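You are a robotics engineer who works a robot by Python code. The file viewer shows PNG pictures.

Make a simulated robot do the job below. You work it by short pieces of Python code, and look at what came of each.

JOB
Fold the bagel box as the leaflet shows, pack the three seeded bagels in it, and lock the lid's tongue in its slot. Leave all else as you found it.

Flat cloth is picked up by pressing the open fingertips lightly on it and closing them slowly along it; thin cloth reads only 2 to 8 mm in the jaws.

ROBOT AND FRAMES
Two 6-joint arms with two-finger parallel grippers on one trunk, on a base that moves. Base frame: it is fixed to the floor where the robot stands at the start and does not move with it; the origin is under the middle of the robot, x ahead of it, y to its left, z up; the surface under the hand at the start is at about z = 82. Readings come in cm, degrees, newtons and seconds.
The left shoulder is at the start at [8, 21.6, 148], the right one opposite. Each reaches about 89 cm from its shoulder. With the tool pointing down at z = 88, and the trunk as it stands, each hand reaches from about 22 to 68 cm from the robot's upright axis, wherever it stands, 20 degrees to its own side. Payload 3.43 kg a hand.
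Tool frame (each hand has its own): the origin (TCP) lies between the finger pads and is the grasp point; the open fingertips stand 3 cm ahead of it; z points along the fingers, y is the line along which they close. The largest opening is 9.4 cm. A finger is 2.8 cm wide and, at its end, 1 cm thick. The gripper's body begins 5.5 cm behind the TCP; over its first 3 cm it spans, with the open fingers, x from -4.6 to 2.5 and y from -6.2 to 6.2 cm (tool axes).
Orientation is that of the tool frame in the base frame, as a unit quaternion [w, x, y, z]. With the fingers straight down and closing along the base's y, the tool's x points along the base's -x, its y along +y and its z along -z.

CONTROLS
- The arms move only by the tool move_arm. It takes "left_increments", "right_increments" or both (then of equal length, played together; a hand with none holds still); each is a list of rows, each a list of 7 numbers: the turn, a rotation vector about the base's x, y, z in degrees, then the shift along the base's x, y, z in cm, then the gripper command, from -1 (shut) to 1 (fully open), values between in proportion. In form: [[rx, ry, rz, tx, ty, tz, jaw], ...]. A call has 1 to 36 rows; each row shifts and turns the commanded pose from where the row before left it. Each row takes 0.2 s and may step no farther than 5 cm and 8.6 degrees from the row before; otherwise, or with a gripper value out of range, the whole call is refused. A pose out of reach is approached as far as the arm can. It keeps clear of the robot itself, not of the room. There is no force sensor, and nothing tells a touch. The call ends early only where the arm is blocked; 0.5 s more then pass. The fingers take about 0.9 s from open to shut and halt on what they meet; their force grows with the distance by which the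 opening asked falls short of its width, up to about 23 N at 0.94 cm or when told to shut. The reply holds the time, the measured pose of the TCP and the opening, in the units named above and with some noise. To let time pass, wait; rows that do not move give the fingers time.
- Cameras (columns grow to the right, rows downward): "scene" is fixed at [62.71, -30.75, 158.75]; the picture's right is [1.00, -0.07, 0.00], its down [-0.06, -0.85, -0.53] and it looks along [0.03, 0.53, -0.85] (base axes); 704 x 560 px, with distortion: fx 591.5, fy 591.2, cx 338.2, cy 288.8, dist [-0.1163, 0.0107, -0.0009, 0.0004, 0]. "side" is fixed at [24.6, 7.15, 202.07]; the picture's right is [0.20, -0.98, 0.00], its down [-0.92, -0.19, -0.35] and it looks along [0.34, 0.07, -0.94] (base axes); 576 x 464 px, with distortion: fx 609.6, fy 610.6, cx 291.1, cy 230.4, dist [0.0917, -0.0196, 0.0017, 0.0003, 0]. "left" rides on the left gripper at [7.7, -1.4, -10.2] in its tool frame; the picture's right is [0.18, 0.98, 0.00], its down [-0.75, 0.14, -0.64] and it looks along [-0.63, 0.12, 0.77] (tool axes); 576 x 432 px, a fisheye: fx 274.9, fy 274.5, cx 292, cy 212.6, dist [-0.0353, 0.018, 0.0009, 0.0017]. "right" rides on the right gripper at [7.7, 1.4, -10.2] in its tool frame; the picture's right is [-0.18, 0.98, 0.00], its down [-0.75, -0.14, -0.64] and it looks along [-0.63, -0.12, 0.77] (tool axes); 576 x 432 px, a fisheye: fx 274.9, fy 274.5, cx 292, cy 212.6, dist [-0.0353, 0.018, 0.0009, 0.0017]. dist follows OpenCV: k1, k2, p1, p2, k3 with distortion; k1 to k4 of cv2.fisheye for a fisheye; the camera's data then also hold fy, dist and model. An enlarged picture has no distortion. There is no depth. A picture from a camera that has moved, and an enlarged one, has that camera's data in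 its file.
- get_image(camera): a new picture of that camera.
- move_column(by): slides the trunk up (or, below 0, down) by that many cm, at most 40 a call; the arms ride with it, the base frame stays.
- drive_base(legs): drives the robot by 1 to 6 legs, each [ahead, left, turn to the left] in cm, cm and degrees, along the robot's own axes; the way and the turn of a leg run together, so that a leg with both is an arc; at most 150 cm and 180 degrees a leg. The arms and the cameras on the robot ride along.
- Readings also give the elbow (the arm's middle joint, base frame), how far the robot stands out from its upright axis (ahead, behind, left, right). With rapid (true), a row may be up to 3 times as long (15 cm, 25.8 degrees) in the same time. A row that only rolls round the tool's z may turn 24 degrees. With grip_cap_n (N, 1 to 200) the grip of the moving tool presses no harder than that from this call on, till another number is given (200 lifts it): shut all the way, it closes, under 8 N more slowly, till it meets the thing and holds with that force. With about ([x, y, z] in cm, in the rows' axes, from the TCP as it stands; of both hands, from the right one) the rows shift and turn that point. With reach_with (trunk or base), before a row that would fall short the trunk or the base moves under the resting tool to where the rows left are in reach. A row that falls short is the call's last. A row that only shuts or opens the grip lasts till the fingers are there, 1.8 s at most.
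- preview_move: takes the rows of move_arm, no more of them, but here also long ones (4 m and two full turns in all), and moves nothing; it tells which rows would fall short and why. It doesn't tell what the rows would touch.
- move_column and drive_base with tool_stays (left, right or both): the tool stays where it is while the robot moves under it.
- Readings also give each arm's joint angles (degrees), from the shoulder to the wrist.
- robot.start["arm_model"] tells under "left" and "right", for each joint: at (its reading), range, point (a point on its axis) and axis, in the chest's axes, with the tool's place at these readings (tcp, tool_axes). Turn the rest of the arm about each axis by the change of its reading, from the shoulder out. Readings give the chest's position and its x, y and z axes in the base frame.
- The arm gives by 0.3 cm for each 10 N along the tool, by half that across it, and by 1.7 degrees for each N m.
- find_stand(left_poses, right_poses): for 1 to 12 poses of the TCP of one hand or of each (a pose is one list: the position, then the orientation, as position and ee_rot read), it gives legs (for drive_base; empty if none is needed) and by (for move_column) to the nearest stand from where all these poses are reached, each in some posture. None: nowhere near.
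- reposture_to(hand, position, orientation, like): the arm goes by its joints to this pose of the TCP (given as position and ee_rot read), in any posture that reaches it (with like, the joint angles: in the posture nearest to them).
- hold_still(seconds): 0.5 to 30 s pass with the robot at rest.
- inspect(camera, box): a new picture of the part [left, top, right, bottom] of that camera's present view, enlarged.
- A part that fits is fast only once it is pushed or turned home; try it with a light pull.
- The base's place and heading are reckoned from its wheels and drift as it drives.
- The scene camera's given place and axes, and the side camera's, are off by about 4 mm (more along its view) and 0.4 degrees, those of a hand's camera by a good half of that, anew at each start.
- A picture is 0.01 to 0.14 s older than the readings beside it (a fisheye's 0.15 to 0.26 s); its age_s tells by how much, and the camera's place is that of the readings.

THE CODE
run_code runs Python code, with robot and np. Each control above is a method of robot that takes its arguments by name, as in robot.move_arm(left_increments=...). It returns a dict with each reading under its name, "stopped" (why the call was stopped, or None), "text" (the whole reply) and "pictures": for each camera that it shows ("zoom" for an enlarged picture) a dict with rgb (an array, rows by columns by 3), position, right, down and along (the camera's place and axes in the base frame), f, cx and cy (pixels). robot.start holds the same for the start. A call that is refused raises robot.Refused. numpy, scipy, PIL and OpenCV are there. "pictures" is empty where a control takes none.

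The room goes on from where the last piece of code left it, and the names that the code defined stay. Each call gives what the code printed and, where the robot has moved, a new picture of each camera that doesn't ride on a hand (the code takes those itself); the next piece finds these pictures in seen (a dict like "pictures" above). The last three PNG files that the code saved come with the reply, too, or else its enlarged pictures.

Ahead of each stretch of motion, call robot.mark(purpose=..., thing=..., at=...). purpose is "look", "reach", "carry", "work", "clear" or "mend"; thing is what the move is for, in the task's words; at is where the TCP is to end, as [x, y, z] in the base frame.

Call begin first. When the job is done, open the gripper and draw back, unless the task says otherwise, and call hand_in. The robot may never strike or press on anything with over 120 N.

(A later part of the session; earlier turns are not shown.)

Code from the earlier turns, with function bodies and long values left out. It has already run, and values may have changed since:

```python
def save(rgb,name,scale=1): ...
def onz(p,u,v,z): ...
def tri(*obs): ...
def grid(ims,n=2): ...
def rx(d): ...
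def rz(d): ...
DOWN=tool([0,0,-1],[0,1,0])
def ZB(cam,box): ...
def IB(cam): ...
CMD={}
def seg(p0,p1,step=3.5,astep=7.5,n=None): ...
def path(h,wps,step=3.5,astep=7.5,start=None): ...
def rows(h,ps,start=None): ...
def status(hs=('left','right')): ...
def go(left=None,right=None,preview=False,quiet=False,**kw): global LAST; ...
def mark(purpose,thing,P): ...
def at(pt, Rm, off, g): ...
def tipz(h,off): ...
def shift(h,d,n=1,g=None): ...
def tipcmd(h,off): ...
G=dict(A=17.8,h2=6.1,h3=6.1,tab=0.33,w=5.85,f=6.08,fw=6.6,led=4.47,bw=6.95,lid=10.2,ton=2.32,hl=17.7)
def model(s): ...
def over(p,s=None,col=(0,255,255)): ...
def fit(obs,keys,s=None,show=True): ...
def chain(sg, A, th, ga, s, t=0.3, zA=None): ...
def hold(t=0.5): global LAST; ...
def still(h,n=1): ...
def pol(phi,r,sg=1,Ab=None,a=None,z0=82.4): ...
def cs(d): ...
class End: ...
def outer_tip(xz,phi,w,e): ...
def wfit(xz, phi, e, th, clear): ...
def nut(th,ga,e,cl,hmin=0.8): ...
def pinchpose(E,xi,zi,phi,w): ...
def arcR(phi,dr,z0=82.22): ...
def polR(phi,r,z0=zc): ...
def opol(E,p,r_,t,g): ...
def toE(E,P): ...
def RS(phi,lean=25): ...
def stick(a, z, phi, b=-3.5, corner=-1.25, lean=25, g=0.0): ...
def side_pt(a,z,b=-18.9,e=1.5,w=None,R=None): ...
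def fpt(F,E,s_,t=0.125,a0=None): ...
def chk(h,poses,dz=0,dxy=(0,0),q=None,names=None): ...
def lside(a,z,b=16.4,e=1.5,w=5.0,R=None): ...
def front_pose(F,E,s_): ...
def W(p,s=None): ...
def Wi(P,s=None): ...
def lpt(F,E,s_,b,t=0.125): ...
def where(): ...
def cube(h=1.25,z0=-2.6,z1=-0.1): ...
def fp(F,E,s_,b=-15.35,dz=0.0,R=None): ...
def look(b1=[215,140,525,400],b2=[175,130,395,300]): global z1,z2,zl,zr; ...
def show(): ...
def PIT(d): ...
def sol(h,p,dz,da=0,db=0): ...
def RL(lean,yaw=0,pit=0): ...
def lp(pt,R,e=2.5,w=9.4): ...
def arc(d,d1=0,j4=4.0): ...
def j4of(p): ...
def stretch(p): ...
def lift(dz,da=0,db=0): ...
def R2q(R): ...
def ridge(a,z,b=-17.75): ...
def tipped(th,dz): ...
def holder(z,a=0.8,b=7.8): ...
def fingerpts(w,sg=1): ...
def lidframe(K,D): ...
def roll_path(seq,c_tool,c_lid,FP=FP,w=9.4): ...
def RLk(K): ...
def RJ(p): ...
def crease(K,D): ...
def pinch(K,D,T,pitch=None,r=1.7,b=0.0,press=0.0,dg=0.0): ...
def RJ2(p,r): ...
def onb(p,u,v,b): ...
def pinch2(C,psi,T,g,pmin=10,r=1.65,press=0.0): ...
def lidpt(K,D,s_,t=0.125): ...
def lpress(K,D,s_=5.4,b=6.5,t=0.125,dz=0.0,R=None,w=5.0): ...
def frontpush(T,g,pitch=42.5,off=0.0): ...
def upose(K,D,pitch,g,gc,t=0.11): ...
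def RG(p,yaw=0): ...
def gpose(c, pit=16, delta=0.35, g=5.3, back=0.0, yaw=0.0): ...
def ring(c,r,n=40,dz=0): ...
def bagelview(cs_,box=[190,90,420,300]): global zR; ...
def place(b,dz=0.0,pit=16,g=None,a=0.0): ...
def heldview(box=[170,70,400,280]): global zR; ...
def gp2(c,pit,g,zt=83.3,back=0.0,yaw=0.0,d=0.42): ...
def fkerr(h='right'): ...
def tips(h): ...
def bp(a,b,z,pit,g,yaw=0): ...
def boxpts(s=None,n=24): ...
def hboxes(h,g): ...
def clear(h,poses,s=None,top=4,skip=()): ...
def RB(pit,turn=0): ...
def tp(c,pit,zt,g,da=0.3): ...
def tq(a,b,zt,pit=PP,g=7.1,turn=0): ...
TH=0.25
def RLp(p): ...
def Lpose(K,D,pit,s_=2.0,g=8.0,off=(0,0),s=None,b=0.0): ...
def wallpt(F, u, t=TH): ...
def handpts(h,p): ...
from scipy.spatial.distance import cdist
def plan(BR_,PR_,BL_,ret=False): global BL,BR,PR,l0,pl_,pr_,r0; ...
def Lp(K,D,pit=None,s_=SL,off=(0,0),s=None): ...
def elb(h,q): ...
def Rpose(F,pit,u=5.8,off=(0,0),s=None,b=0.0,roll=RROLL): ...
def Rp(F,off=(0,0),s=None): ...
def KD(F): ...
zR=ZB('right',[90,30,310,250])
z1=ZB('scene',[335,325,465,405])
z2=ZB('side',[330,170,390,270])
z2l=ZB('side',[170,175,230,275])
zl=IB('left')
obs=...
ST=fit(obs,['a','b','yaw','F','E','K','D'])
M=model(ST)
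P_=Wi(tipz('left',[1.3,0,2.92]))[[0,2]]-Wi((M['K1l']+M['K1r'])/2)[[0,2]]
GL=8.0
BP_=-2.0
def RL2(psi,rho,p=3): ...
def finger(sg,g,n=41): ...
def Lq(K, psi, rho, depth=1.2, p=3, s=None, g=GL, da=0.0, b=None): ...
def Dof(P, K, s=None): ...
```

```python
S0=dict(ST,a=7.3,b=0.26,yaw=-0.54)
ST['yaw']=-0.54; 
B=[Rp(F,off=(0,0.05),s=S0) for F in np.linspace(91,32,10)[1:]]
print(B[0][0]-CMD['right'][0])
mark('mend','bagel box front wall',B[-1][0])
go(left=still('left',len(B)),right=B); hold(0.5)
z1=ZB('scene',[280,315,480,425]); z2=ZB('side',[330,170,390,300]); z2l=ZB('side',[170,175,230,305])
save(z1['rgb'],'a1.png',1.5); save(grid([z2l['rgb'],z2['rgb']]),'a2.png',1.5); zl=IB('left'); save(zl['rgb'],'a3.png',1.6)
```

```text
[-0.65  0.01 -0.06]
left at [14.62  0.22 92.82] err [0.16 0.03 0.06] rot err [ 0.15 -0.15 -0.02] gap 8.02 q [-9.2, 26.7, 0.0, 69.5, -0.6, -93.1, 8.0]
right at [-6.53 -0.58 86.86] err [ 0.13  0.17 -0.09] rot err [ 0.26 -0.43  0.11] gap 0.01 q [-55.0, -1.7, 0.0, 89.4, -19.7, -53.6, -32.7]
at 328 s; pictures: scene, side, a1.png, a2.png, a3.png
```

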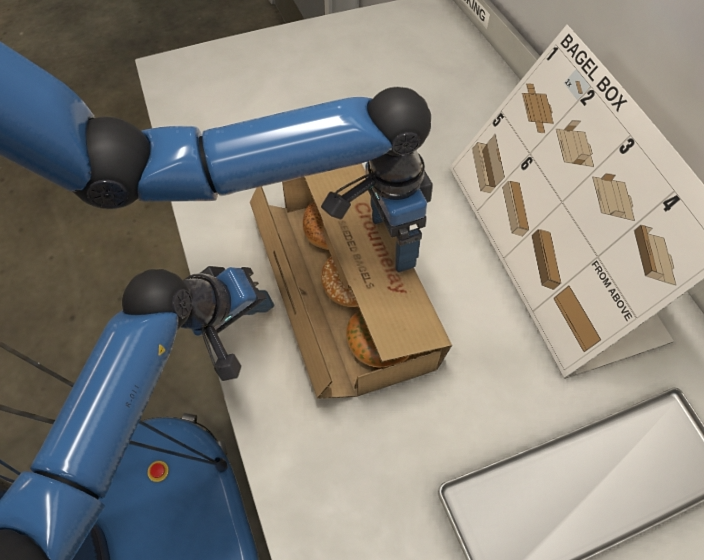

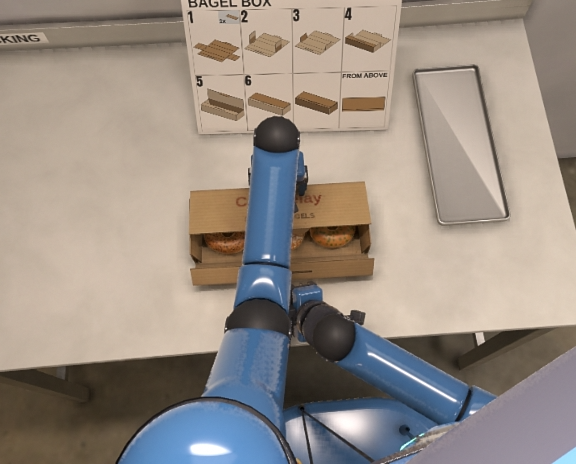

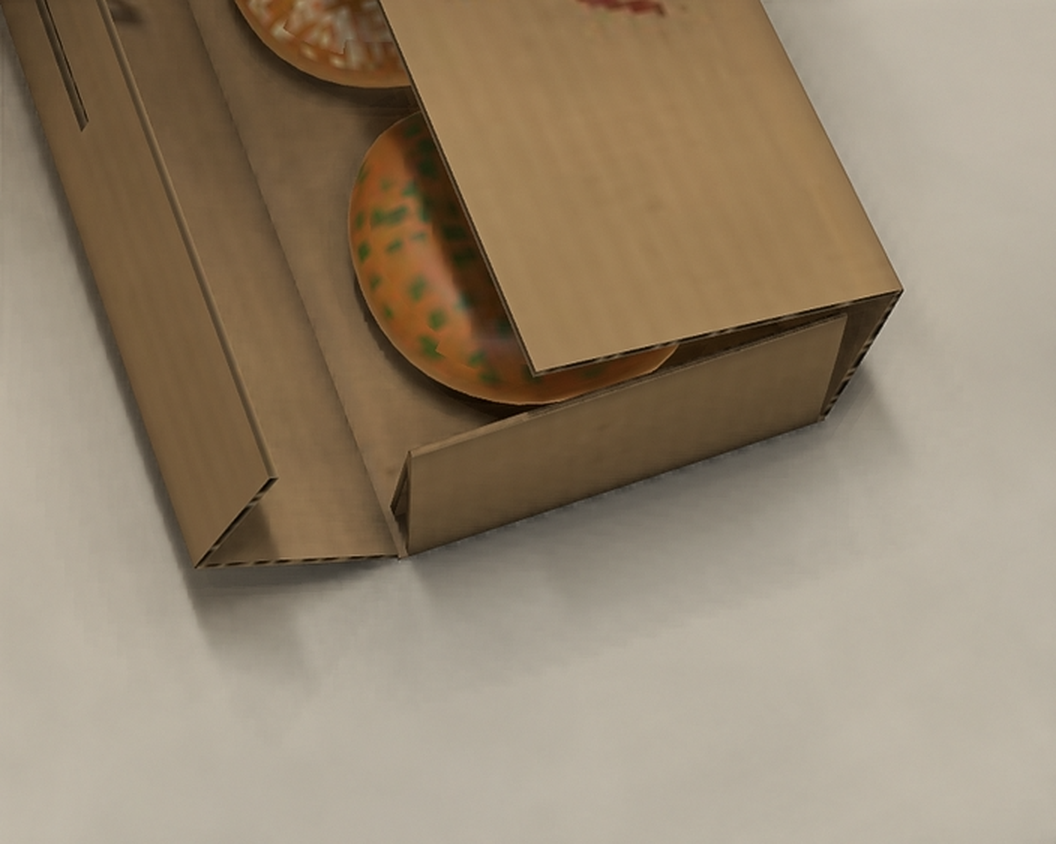

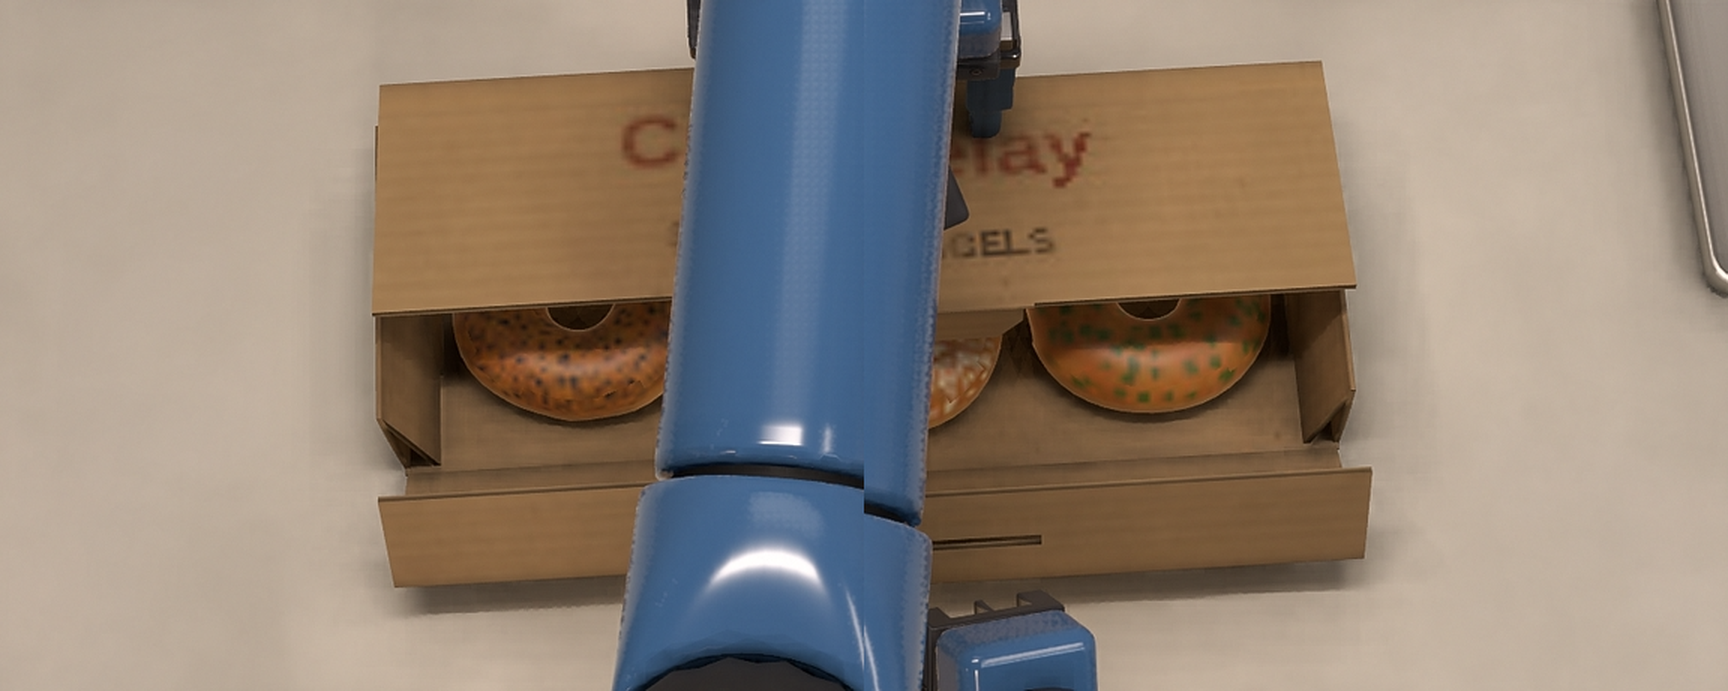

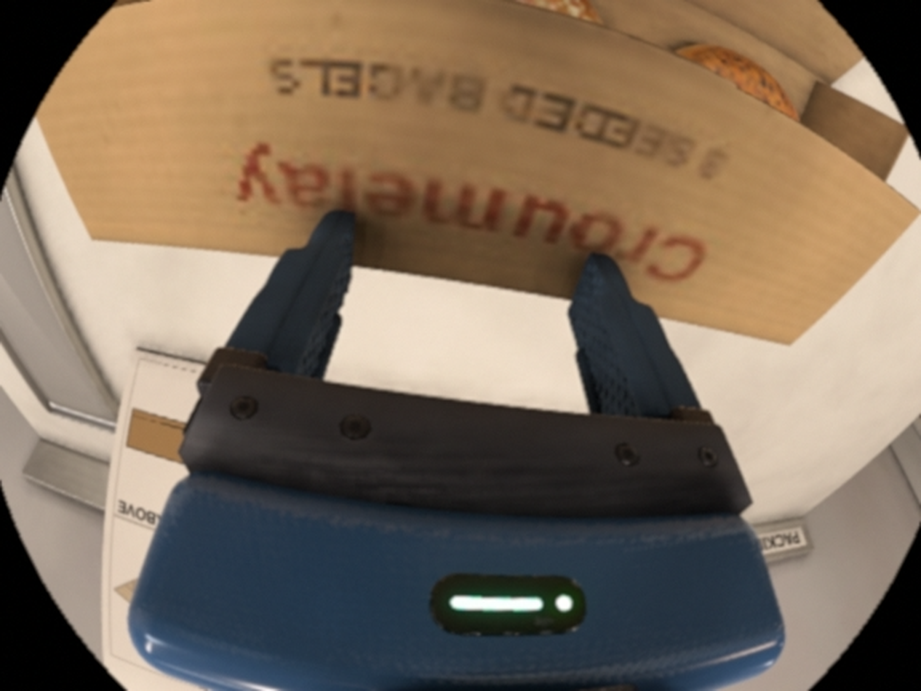

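```python
obs=[('K1r',z1,898/1.5,292/1.5),('K2r',z1,535/1.5,377/1.5),('F2r',z1,277/1.5,480/1.5),('F1r',z1,203/1.5,564/1.5),('F0r',z1,399/1.5,554/1.5),('K0r',z1,823/1.5,416/1.5),
 ('K1l',z2l,380/1.5,88/1.5),('K2l',z2l,373/1.5,316/1.5),('F2l',z2l,379/1.5,497/1.5),('F1l',z2l,395/1.5,583/1.5),('F0l',z2l,407/1.5,468/1.5),
 ('K1r',z2,(1322-864)/1.5,64/1.5),('K2r',z2,(1356-864)/1.5,288/1.5),('F2r',z2,(1371-864)/1.5,467/1.5),('F1r',z2,(1364-864)/1.5,554/1.5),('F0r',z2,(1338-864)/1.5,449/1.5)]
ST=fit(obs,['a','b','yaw','F','E','K','D'])
print('bagel fronts',Wi(onz(z2l,580/1.5,420/1.5,83.7)).round(2),Wi(onz(z2,(1150-864)/1.5,412/1.5,83.7)).round(2))
piv=[1.3,4.1,2.92]; Pp=tipcmd('left',piv); print('pivot',Wi(Pp))
def Lt(psi,rho,p=3): 
    R=rz(-0.54+psi)@rx(rho)@PIT(p)@DOWN; return at(Pp,R,piv,8.0)
T1=[Lt(*x) for x in ((6,0),(12,0),(18,0.5),(22.5,2),(24,6),(24,10),(22.5,12.5))]
for P in T1:
    X=(P[0]+finger(-1,8)@P[1].T-[ST['a'],ST['b'],ST['z']])@rz(ST['yaw']); print('pusher min a %.2f min z %.2f b %.1f'%(X[:,0].min(),X[:,2].min(),X[:,1].max()),Dof(P,ST['K']))
BP_=-3.3
def Lsolve(K,D,psi,depth=1.2,p=3,s=None,da=0.0):
    lo,hi=3,35
    for _ in range(18):
        m=(lo+hi)/2
        if Dof(Lq(K,psi,m,depth,p,s,da=da),K,s)[0]>D: lo=m
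        else: hi=m
    return Lq(K,psi,m,depth,p,s,da=da),round(m,1)
for K,D,psi in ((81,87,22),(81,70,22),(85,70,22),(88,70,24),(88,77,28),(90,90,32)):
    P,m=Lsolve(K,D,psi); q,e=sol('left',P,0); print(K,D,psi,m,Dof(P,K),P[0].round(2),q.round(0),round(e,2))
print(T1[-1][0].round(2))
go(left=T1,preview=True)
```

```text
{'a': 8.99, 'b': 0.31, 'yaw': -1.05, 'F': 34.02, 'E': 84.42, 'K': 81.0, 'D': 86.86} res [0.05 0.17 0.12 0.15 0.06 0.07 0.11 0.03 0.04 0.04 0.16 0.06 0.07 0.05 0.03 0.13]
bagel fronts [-4.89 10.98  1.45] [ -4.76 -10.42   1.45]
pivot [4.29 4.08 7.53]
pusher min a 4.94 min z 7.44 b -3.7 (90.0, 3.1, 4.9)
pusher min a 5.78 min z 7.44 b -3.3 (90.3, 3.18, 4.8)
pusher min a 6.62 min z 7.37 b -2.8 (90.4, 3.26, 4.8)
pusher min a 7.27 min z 7.13 b -2.4 (90.1, 3.32, 4.8)
pusher min a 7.57 min z 6.50 b -2.2 (89.8, 2.99, 4.0)
pusher min a 7.55 min z 5.88 b -2.1 (89.8, 2.99, 4.0)
pusher min a 7.33 min z 5.50 b -2.2 (89.9, 2.99, 4.0)
81 87 22 14.0 (87.0, 2.85, 3.9) [16.28  0.23 91.79] [-13.  36.   0.  51. -13. -92.  34.] 0.0
81 70 22 21.0 (70.1, 3.21, 3.7) [16.4  -0.23 92.14] [-15.  40.   0.  41. -19. -92.  37.] 0.0
85 70 22 19.1 (70.0, 3.11, 3.8) [15.89 -0.09 92.13] [-15.  38.   0.  47. -17. -93.  36.] 0.0
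88 70 24 18.3 (70.0, 3.25, 3.7) [15.45 -0.03 92.13] [-15.  37.   0.  49. -16. -94.  37.] 0.0
88 77 28 16.3 (77.1, 3.63, 3.5) [15.17  0.09 92.03] [-14.  36.   0.  51. -14. -95.  40.] 0.0
90 90 32 9.5 (90.1, 3.99, 3.4) [14.5   0.46 91.65] [-12.  31.   0.  59.  -9. -94.  42.] 0.0
[16.15  0.42 91.8 ]
7 rows every row is in reach
at 328 s; pictures: scene, side
```

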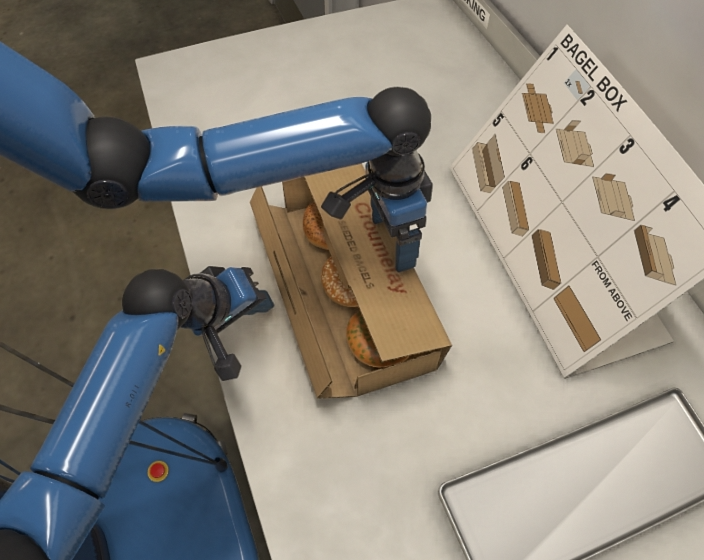

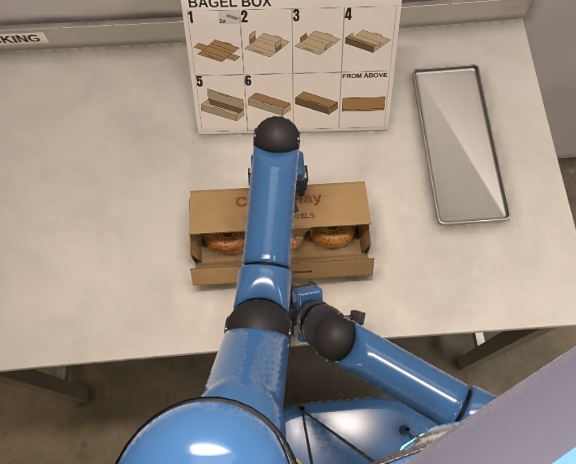

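```python
BR=-2.8; BP_=-3.1
def Rp(F,off=(0,0),s=None): return Rpose(F,33+9*(F-23)/67,u=6.15,off=off,b=BR,s=s)
B=seg(CMD['right'],Rp(34,off=(-0.15,0.1)),n=len(T1))
mark('mend','bagel box back wall',T1[-1][0])
go(left=T1,right=B); hold(0.5)
look(b1=[230,150,480,410]); zl=IB('left'); save(over(zl),'a3.png',1.6)
```

```text
left at [16.4   0.49 91.98] err [0.25 0.07 0.18] rot err [ 0.43 -0.2   0.06] gap 8.04 q [-13.1, 35.6, 0.0, 52.1, -12.4, -92.2, 34.2]
right at [-5.13 -1.85 87.53] err [0.1  0.03 0.04] rot err [ 0.14 -0.47  0.02] gap 0.01 q [-52.3, -2.1, 0.0, 90.8, -18.5, -53.8, -35.6]
at 330 s; pictures: scene, side, a1.png, a2.png, a3.png
```

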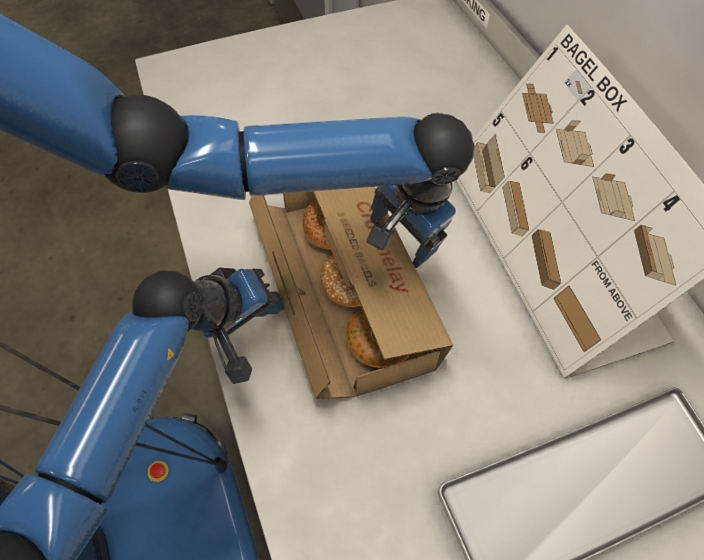

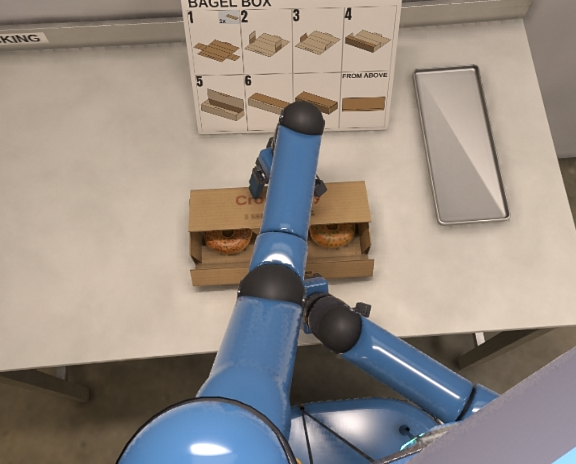

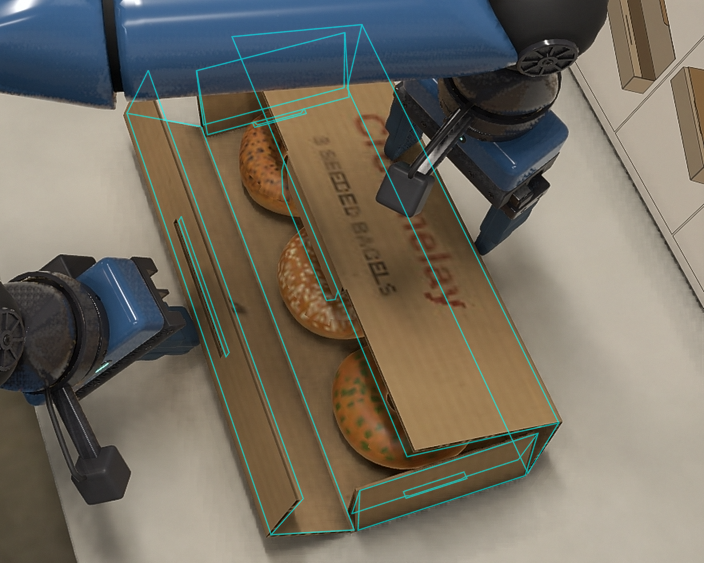

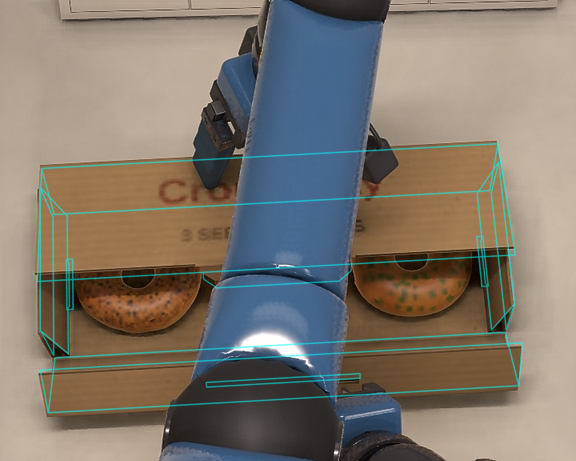

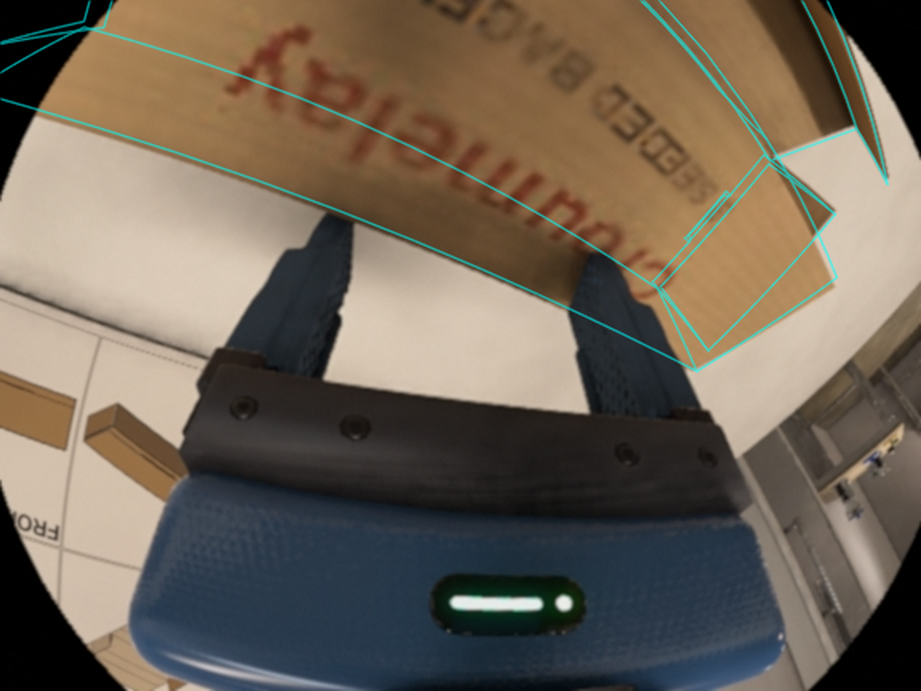

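```python
Fs=[39,45,51,57,61,64,66,68,70]
B=[Rp(F,off=(0,0.05)) for F in Fs]
P1,m=Lsolve(81,86,22,depth=1.4,da=-0.15); P2,m=Lsolve(81.5,68,21,depth=1.4,da=-0.2); print(m,P1[0],P2[0],CMD['left'][0])
A=still('left',3)+seg(CMD['left'],P1,n=2)+[Lsolve(81+0.125*i,86-4.5*i,22-0.25*i,depth=1.4,da=-0.2)[0] for i in range(1,5)]
t=robot.preview_move(left_increments=rows('left',A),right_increments=rows('right',B))['text']; print(t)
if t.startswith('every'):
    mark('work','bagel box front wall and lid',B[-1][0])
    go(left=A,right=B); hold(0.5)
    ST.update(F=70,K=81.5,D=67); look(b1=[230,150,480,410]); zR=ZB('right',[70,30,310,270]); save(over(zR),'a3.png',1.7)
```

```text
23.6 [16.16  0.3  91.7 ] [16.23 -0.21 92.07] [16.15  0.42 91.8 ]
every row is in reach
left at [16.22 -0.25 92.13] err [-0.01 -0.04  0.06] rot err [ 0.34 -0.42 -0.06] gap 8.04 q [-17.0, 42.2, 0.0, 38.1, -21.0, -92.0, 37.3]
right at [-2.   -1.91 89.78] err [ 0.13  0.03 -0.05] rot err [ 0.28 -0.03  0.2 ] gap 0.01 q [-49.9, -0.6, 0.0, 91.8, -20.2, -52.8, -38.4]
at 333 s; pictures: scene, side, a1.png, a2.png, a3.png
```

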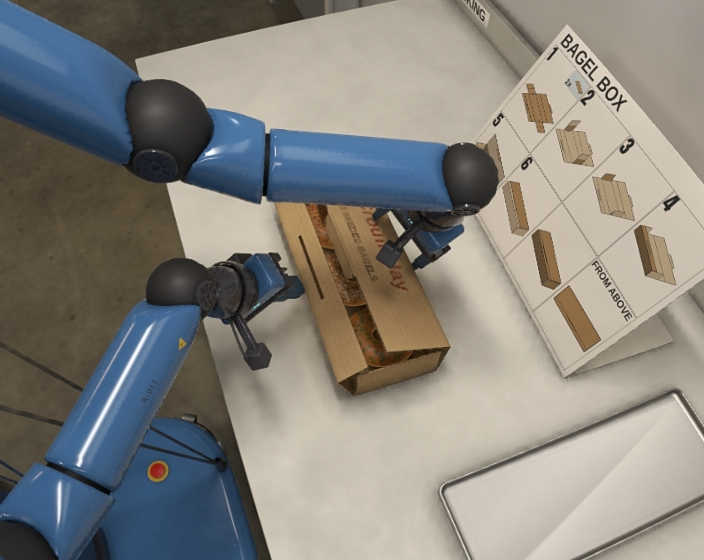

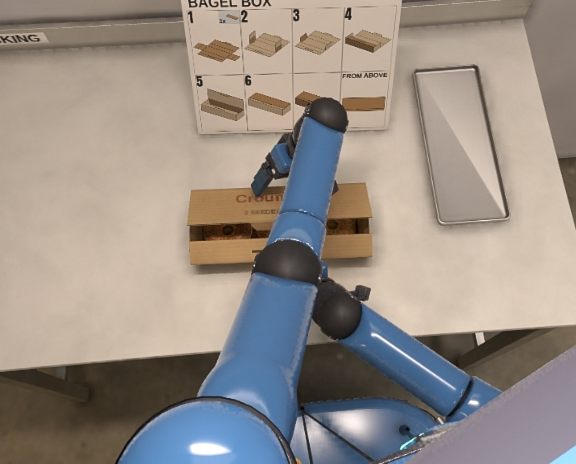

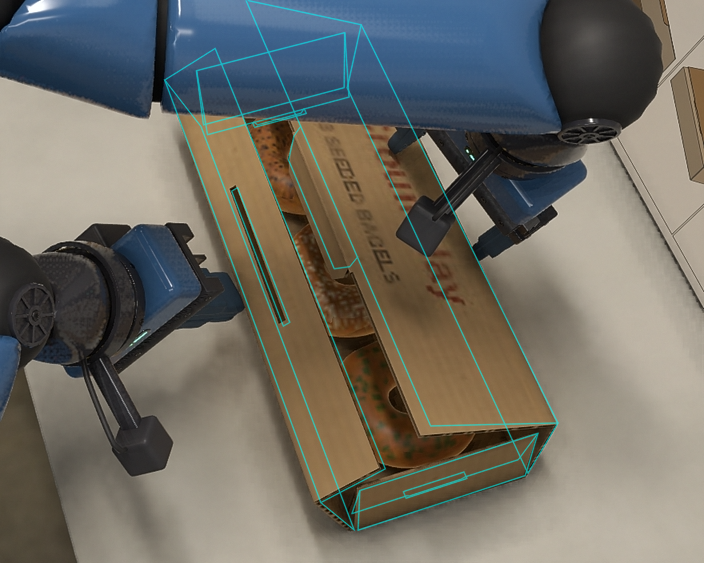

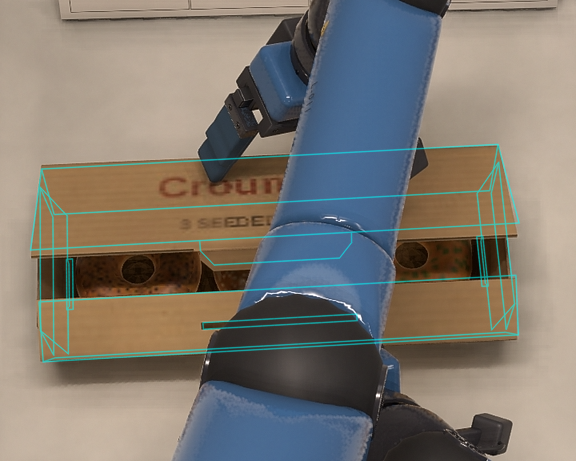

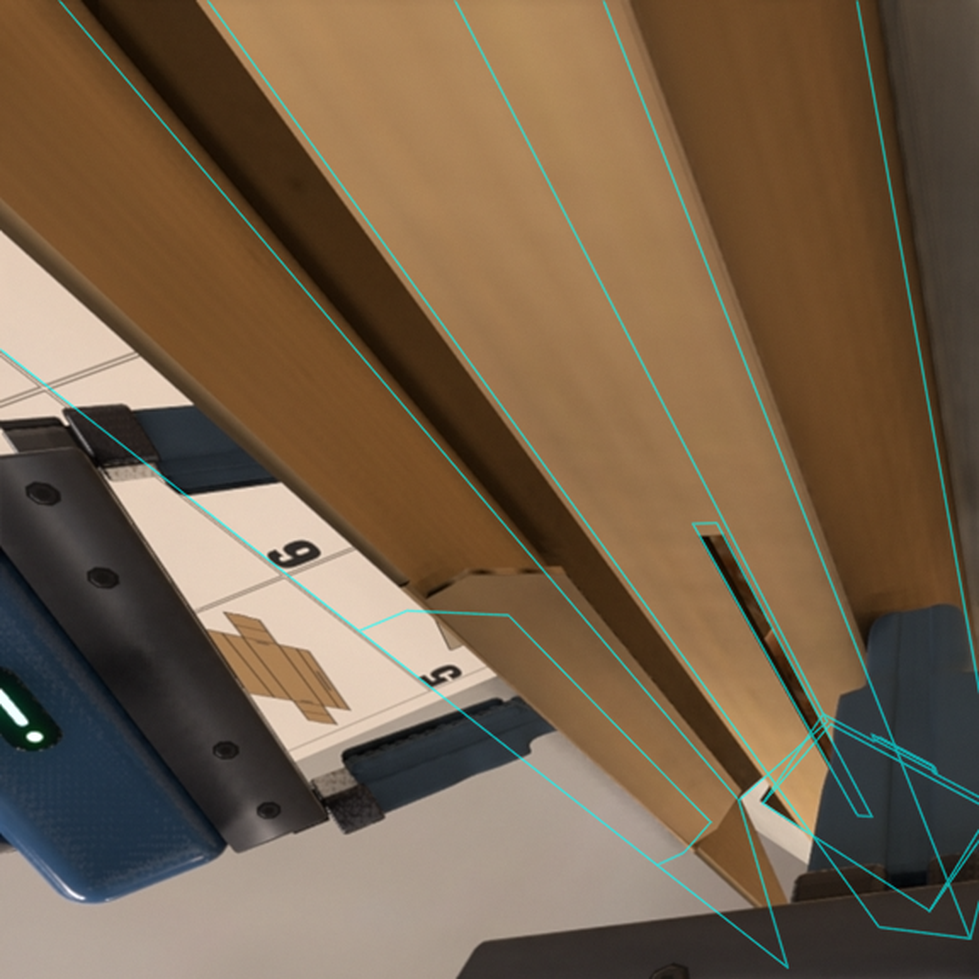

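```python
z1z=ZB('scene',[310,225,380,325]); save(over(z1z),'a1.png',1.5)
z1c=ZB('scene',[330,325,460,405]); save(z1c['rgb'],'a2.png',1.5)
z2l=ZB('side',[170,175,280,275]); save(z2l['rgb'],'a3.png',1.5)
```

```text
at 333 s; pictures: a1.png, a2.png, a3.png
```

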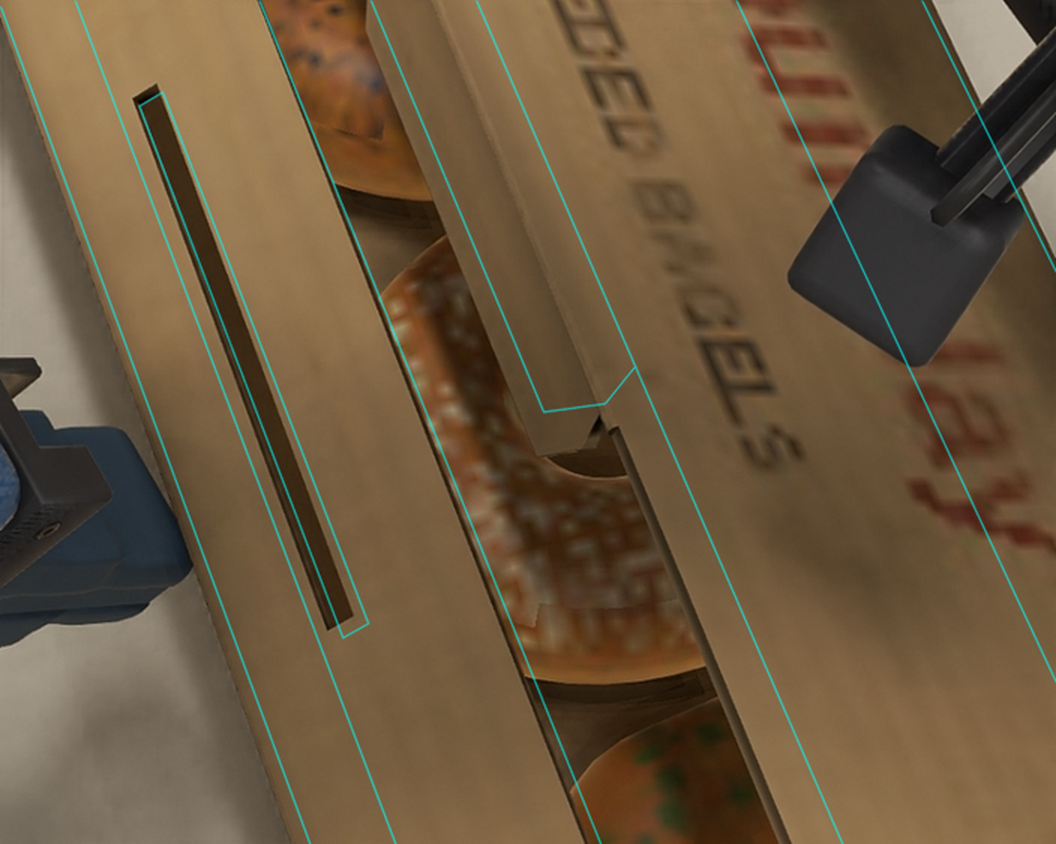

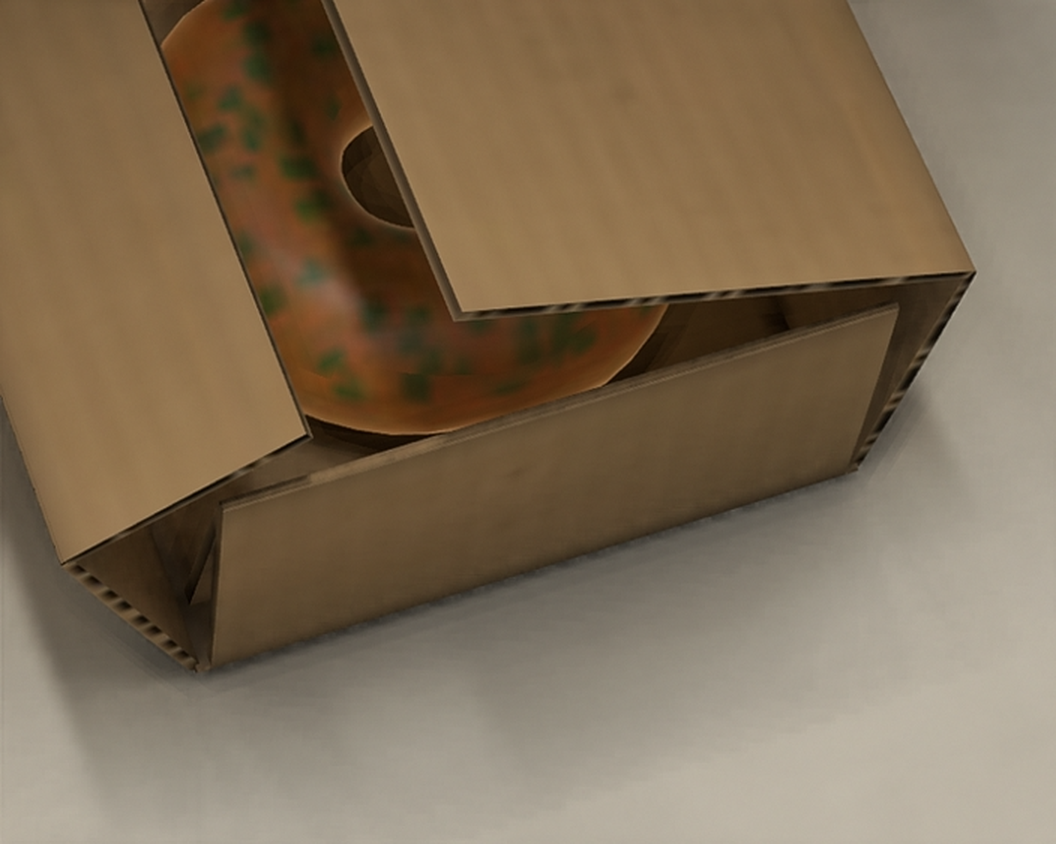

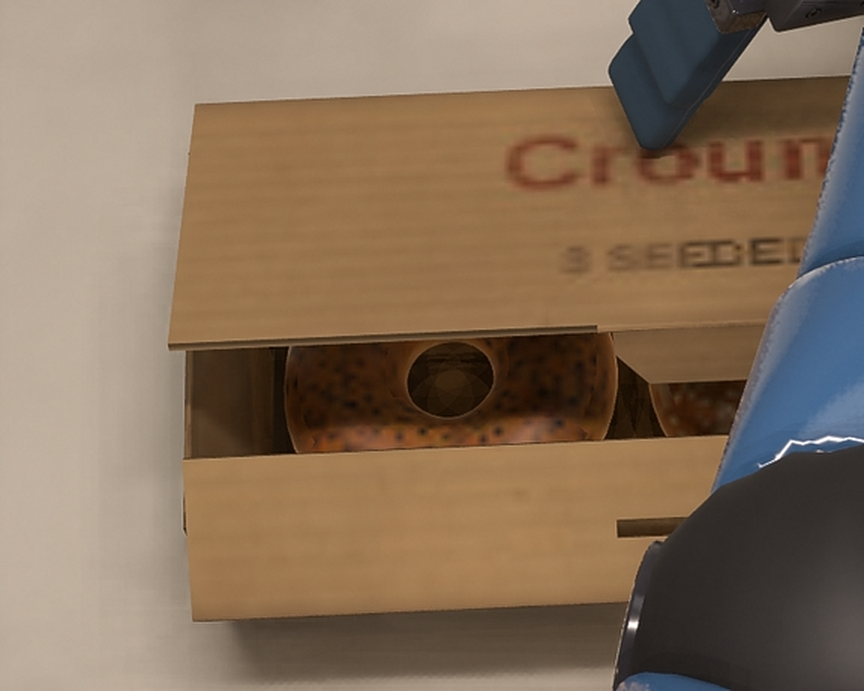

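```python
k=1.5
obs=[('K1r',z1c,970/k,276/k),('K2r',z1c,457/k,321/k),('F2r',z1c,312/k,439/k),('F1r',z1c,70/k,563/k),('F0r',z1c,203/k,662/k),('K0r',z1c,856/k,465/k),
 ('K1l',z2l,195/k,107/k),('K2l',z2l,168/k,351/k),('F2l',z2l,184/k,461/k),('F1l',z2l,193/k,617/k)]
ST=fit(obs,['a','b','yaw','F','E','K','D'])
M=model(ST)
for kk in ('K1','K2','T2','F1','F2','S0','S1'): print(kk,Wi((M[kk+'l']+M[kk+'r'])/2).round(2))
X,r=tri((z1z,538/k,457/k),(zR,560/1.7,568/1.7)); print('tongue tip r',Wi(X).round(2),r)
X,r=tri((z1z,329/k,630/k),(zR,720/1.7,535/1.7)); print('slot front r',Wi(X).round(2),r)
X,r=tri((z1z,353/k,616/k),(zR,700/1.7,535/1.7)); print('slot back r',Wi(X).round(2),r)
print('side: tip l',onb(z2l,650/k,384/k,4.5),'slot',onb(z2l,617/k,520/k,5.8),onb(z2l,617/k,536/k,5.8))
for K,D,F in ((81.5,ST['D'],70),(82,ST['D'],76),(83,ST['D'],80),(84,ST['D'],84),(86,ST['D'],88),(88,ST['D'],89),(90,90,90)):
    M=model(dict(ST,K=K,D=D,F=F)); print(K,F,[Wi((M[kk+'l']+M[kk+'r'])/2)[[0,2]].round(2) for kk in ('T2','F2','S0','S1')])
save(over(zR),'a1.png',1.7); save(over(z1z),'a2.png',1.4)
```

```text
{'a': 9.02, 'b': 0.3, 'yaw': -1.67, 'F': 69.43, 'E': 84.01, 'K': 81.34, 'D': 73.42} res [0.1  0.12 0.03 0.01 0.08 0.12 0.07 0.07 0.07 0.08]
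K1 [ 7.1  -0.    6.72]
K2 [-2.26 -0.   11.14]
T2 [-3.22 -0.    9.02]
F1 [-8.4  -0.    6.18]
F2 [-4.4  -0.    8.18]
S0 [-6.83 -0.    6.96]
S1 [-6.4  -0.    7.18]
tongue tip r [-2.94 -4.63  8.74] [0.06, 0.06]
slot front r [-6.91 -5.68  7.11] [0.0, 0.0]
slot back r [-6.48 -5.63  7.25] [0.01, 0.01]
side: tip l [-4.36  4.5  12.42] slot [-6.11  5.8   6.25] [-6.67  5.8   6.51]
81.5 70 [array([-3.24,  9.  ]), array([-4.32,  8.16]), array([-6.76,  6.97]), array([-6.32,  7.18])]
82 76 [array([-3.32,  8.92]), array([-3.48,  7.93]), array([-6.03,  7.  ]), array([-5.57,  7.17])]
83 80 [array([-3.47,  8.75]), array([-2.93,  7.73]), array([-5.54,  6.98]), array([-5.07,  7.12])]
84 84 [array([-3.63,  8.58]), array([-2.4 ,  7.49]), array([-5.06,  6.93]), array([-4.58,  7.03])]
86 88 [array([-3.92,  8.24]), array([-1.88,  7.22]), array([-4.58,  6.84]), array([-4.09,  6.91])]
88 89 [array([-4.2 ,  7.88]), array([-1.76,  7.14]), array([-4.46,  6.81]), array([-3.97,  6.87])]
90 90 [array([-4.24,  4.48]), array([-1.63,  7.07]), array([-4.34,  6.78]), array([-3.85,  6.83])]
at 333 s; pictures: a1.png, a2.png
```

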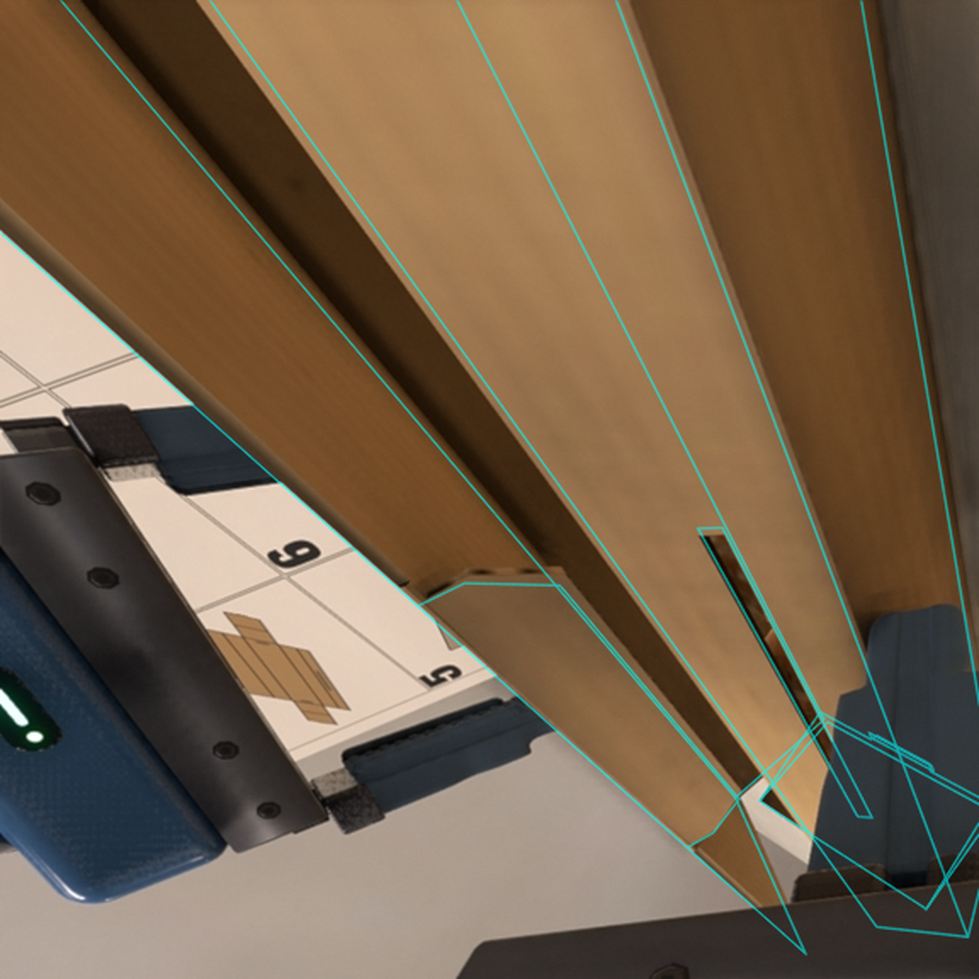

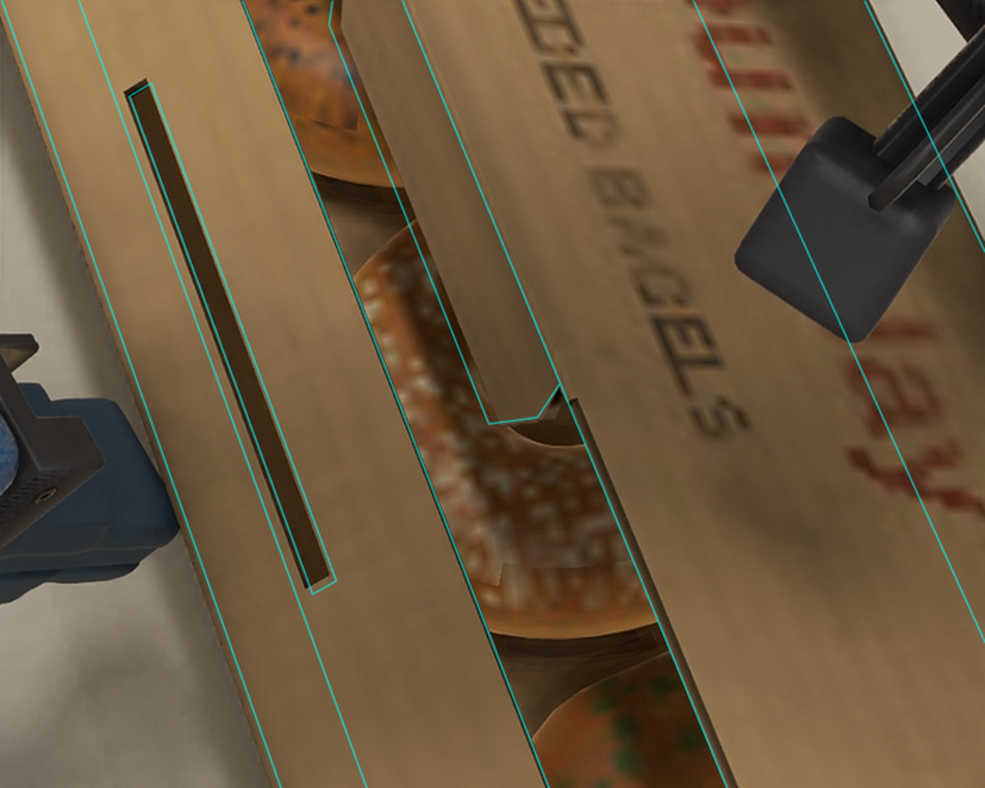

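```python
Fs=[74,78,82,85,88,90,90.5,90.5]
Ks=[81.5,81.5,81.7,82.3,83.5,85,86.5,87.7]
B=[Rp(F,off=(0,0.05)) for F in Fs]
A=[Lsolve(K,68+0.25*(K-81.5),21+0.5*(K-81.5),depth=1.4,da=-0.2)[0] for K in Ks]
print(A[0][0]-CMD['left'][0],B[0][0]-CMD['right'][0])
t=robot.preview_move(left_increments=rows('left',A),right_increments=rows('right',B))['text']; print(t)
if t.startswith('every'):
    mark('work','bagel box front and back walls',B[-1][0])
    go(left=A,right=B); hold(0.5)
    ST.update(F=89.5,K=87.7); 
    z1z=ZB('scene',[305,225,375,325]); save(z1z['rgb'],'a1.png',1.5)
    z1c=ZB('scene',[330,325,460,405]); save(z1c['rgb'],'a2.png',1.5)
    z2l=ZB('side',[170,175,280,275]); zR=ZB('right',[130,60,310,240]); save(zR['rgb'],'a3.png',1.5)
```

```text
[ 0.02 -0.09  0.  ] [0.39 0.1  0.12]
every row is in reach
left at [15.55 -0.06 92.03] err [ 0.19  0.01 -0.01] rot err [ 0.15 -0.43 -0.3 ] gap 8.05 q [-16.1, 38.5, 0.0, 45.8, -18.5, -94.3, 37.5]
right at [-0.12 -1.83 90.18] err [-0.04  0.06  0.02] rot err [0.08 0.23 0.36] gap 0.01 q [-48.6, 1.0, 0.0, 89.5, -22.4, -50.3, -38.3]
at 335 s; pictures: scene, side, a1.png, a2.png, a3.png
```

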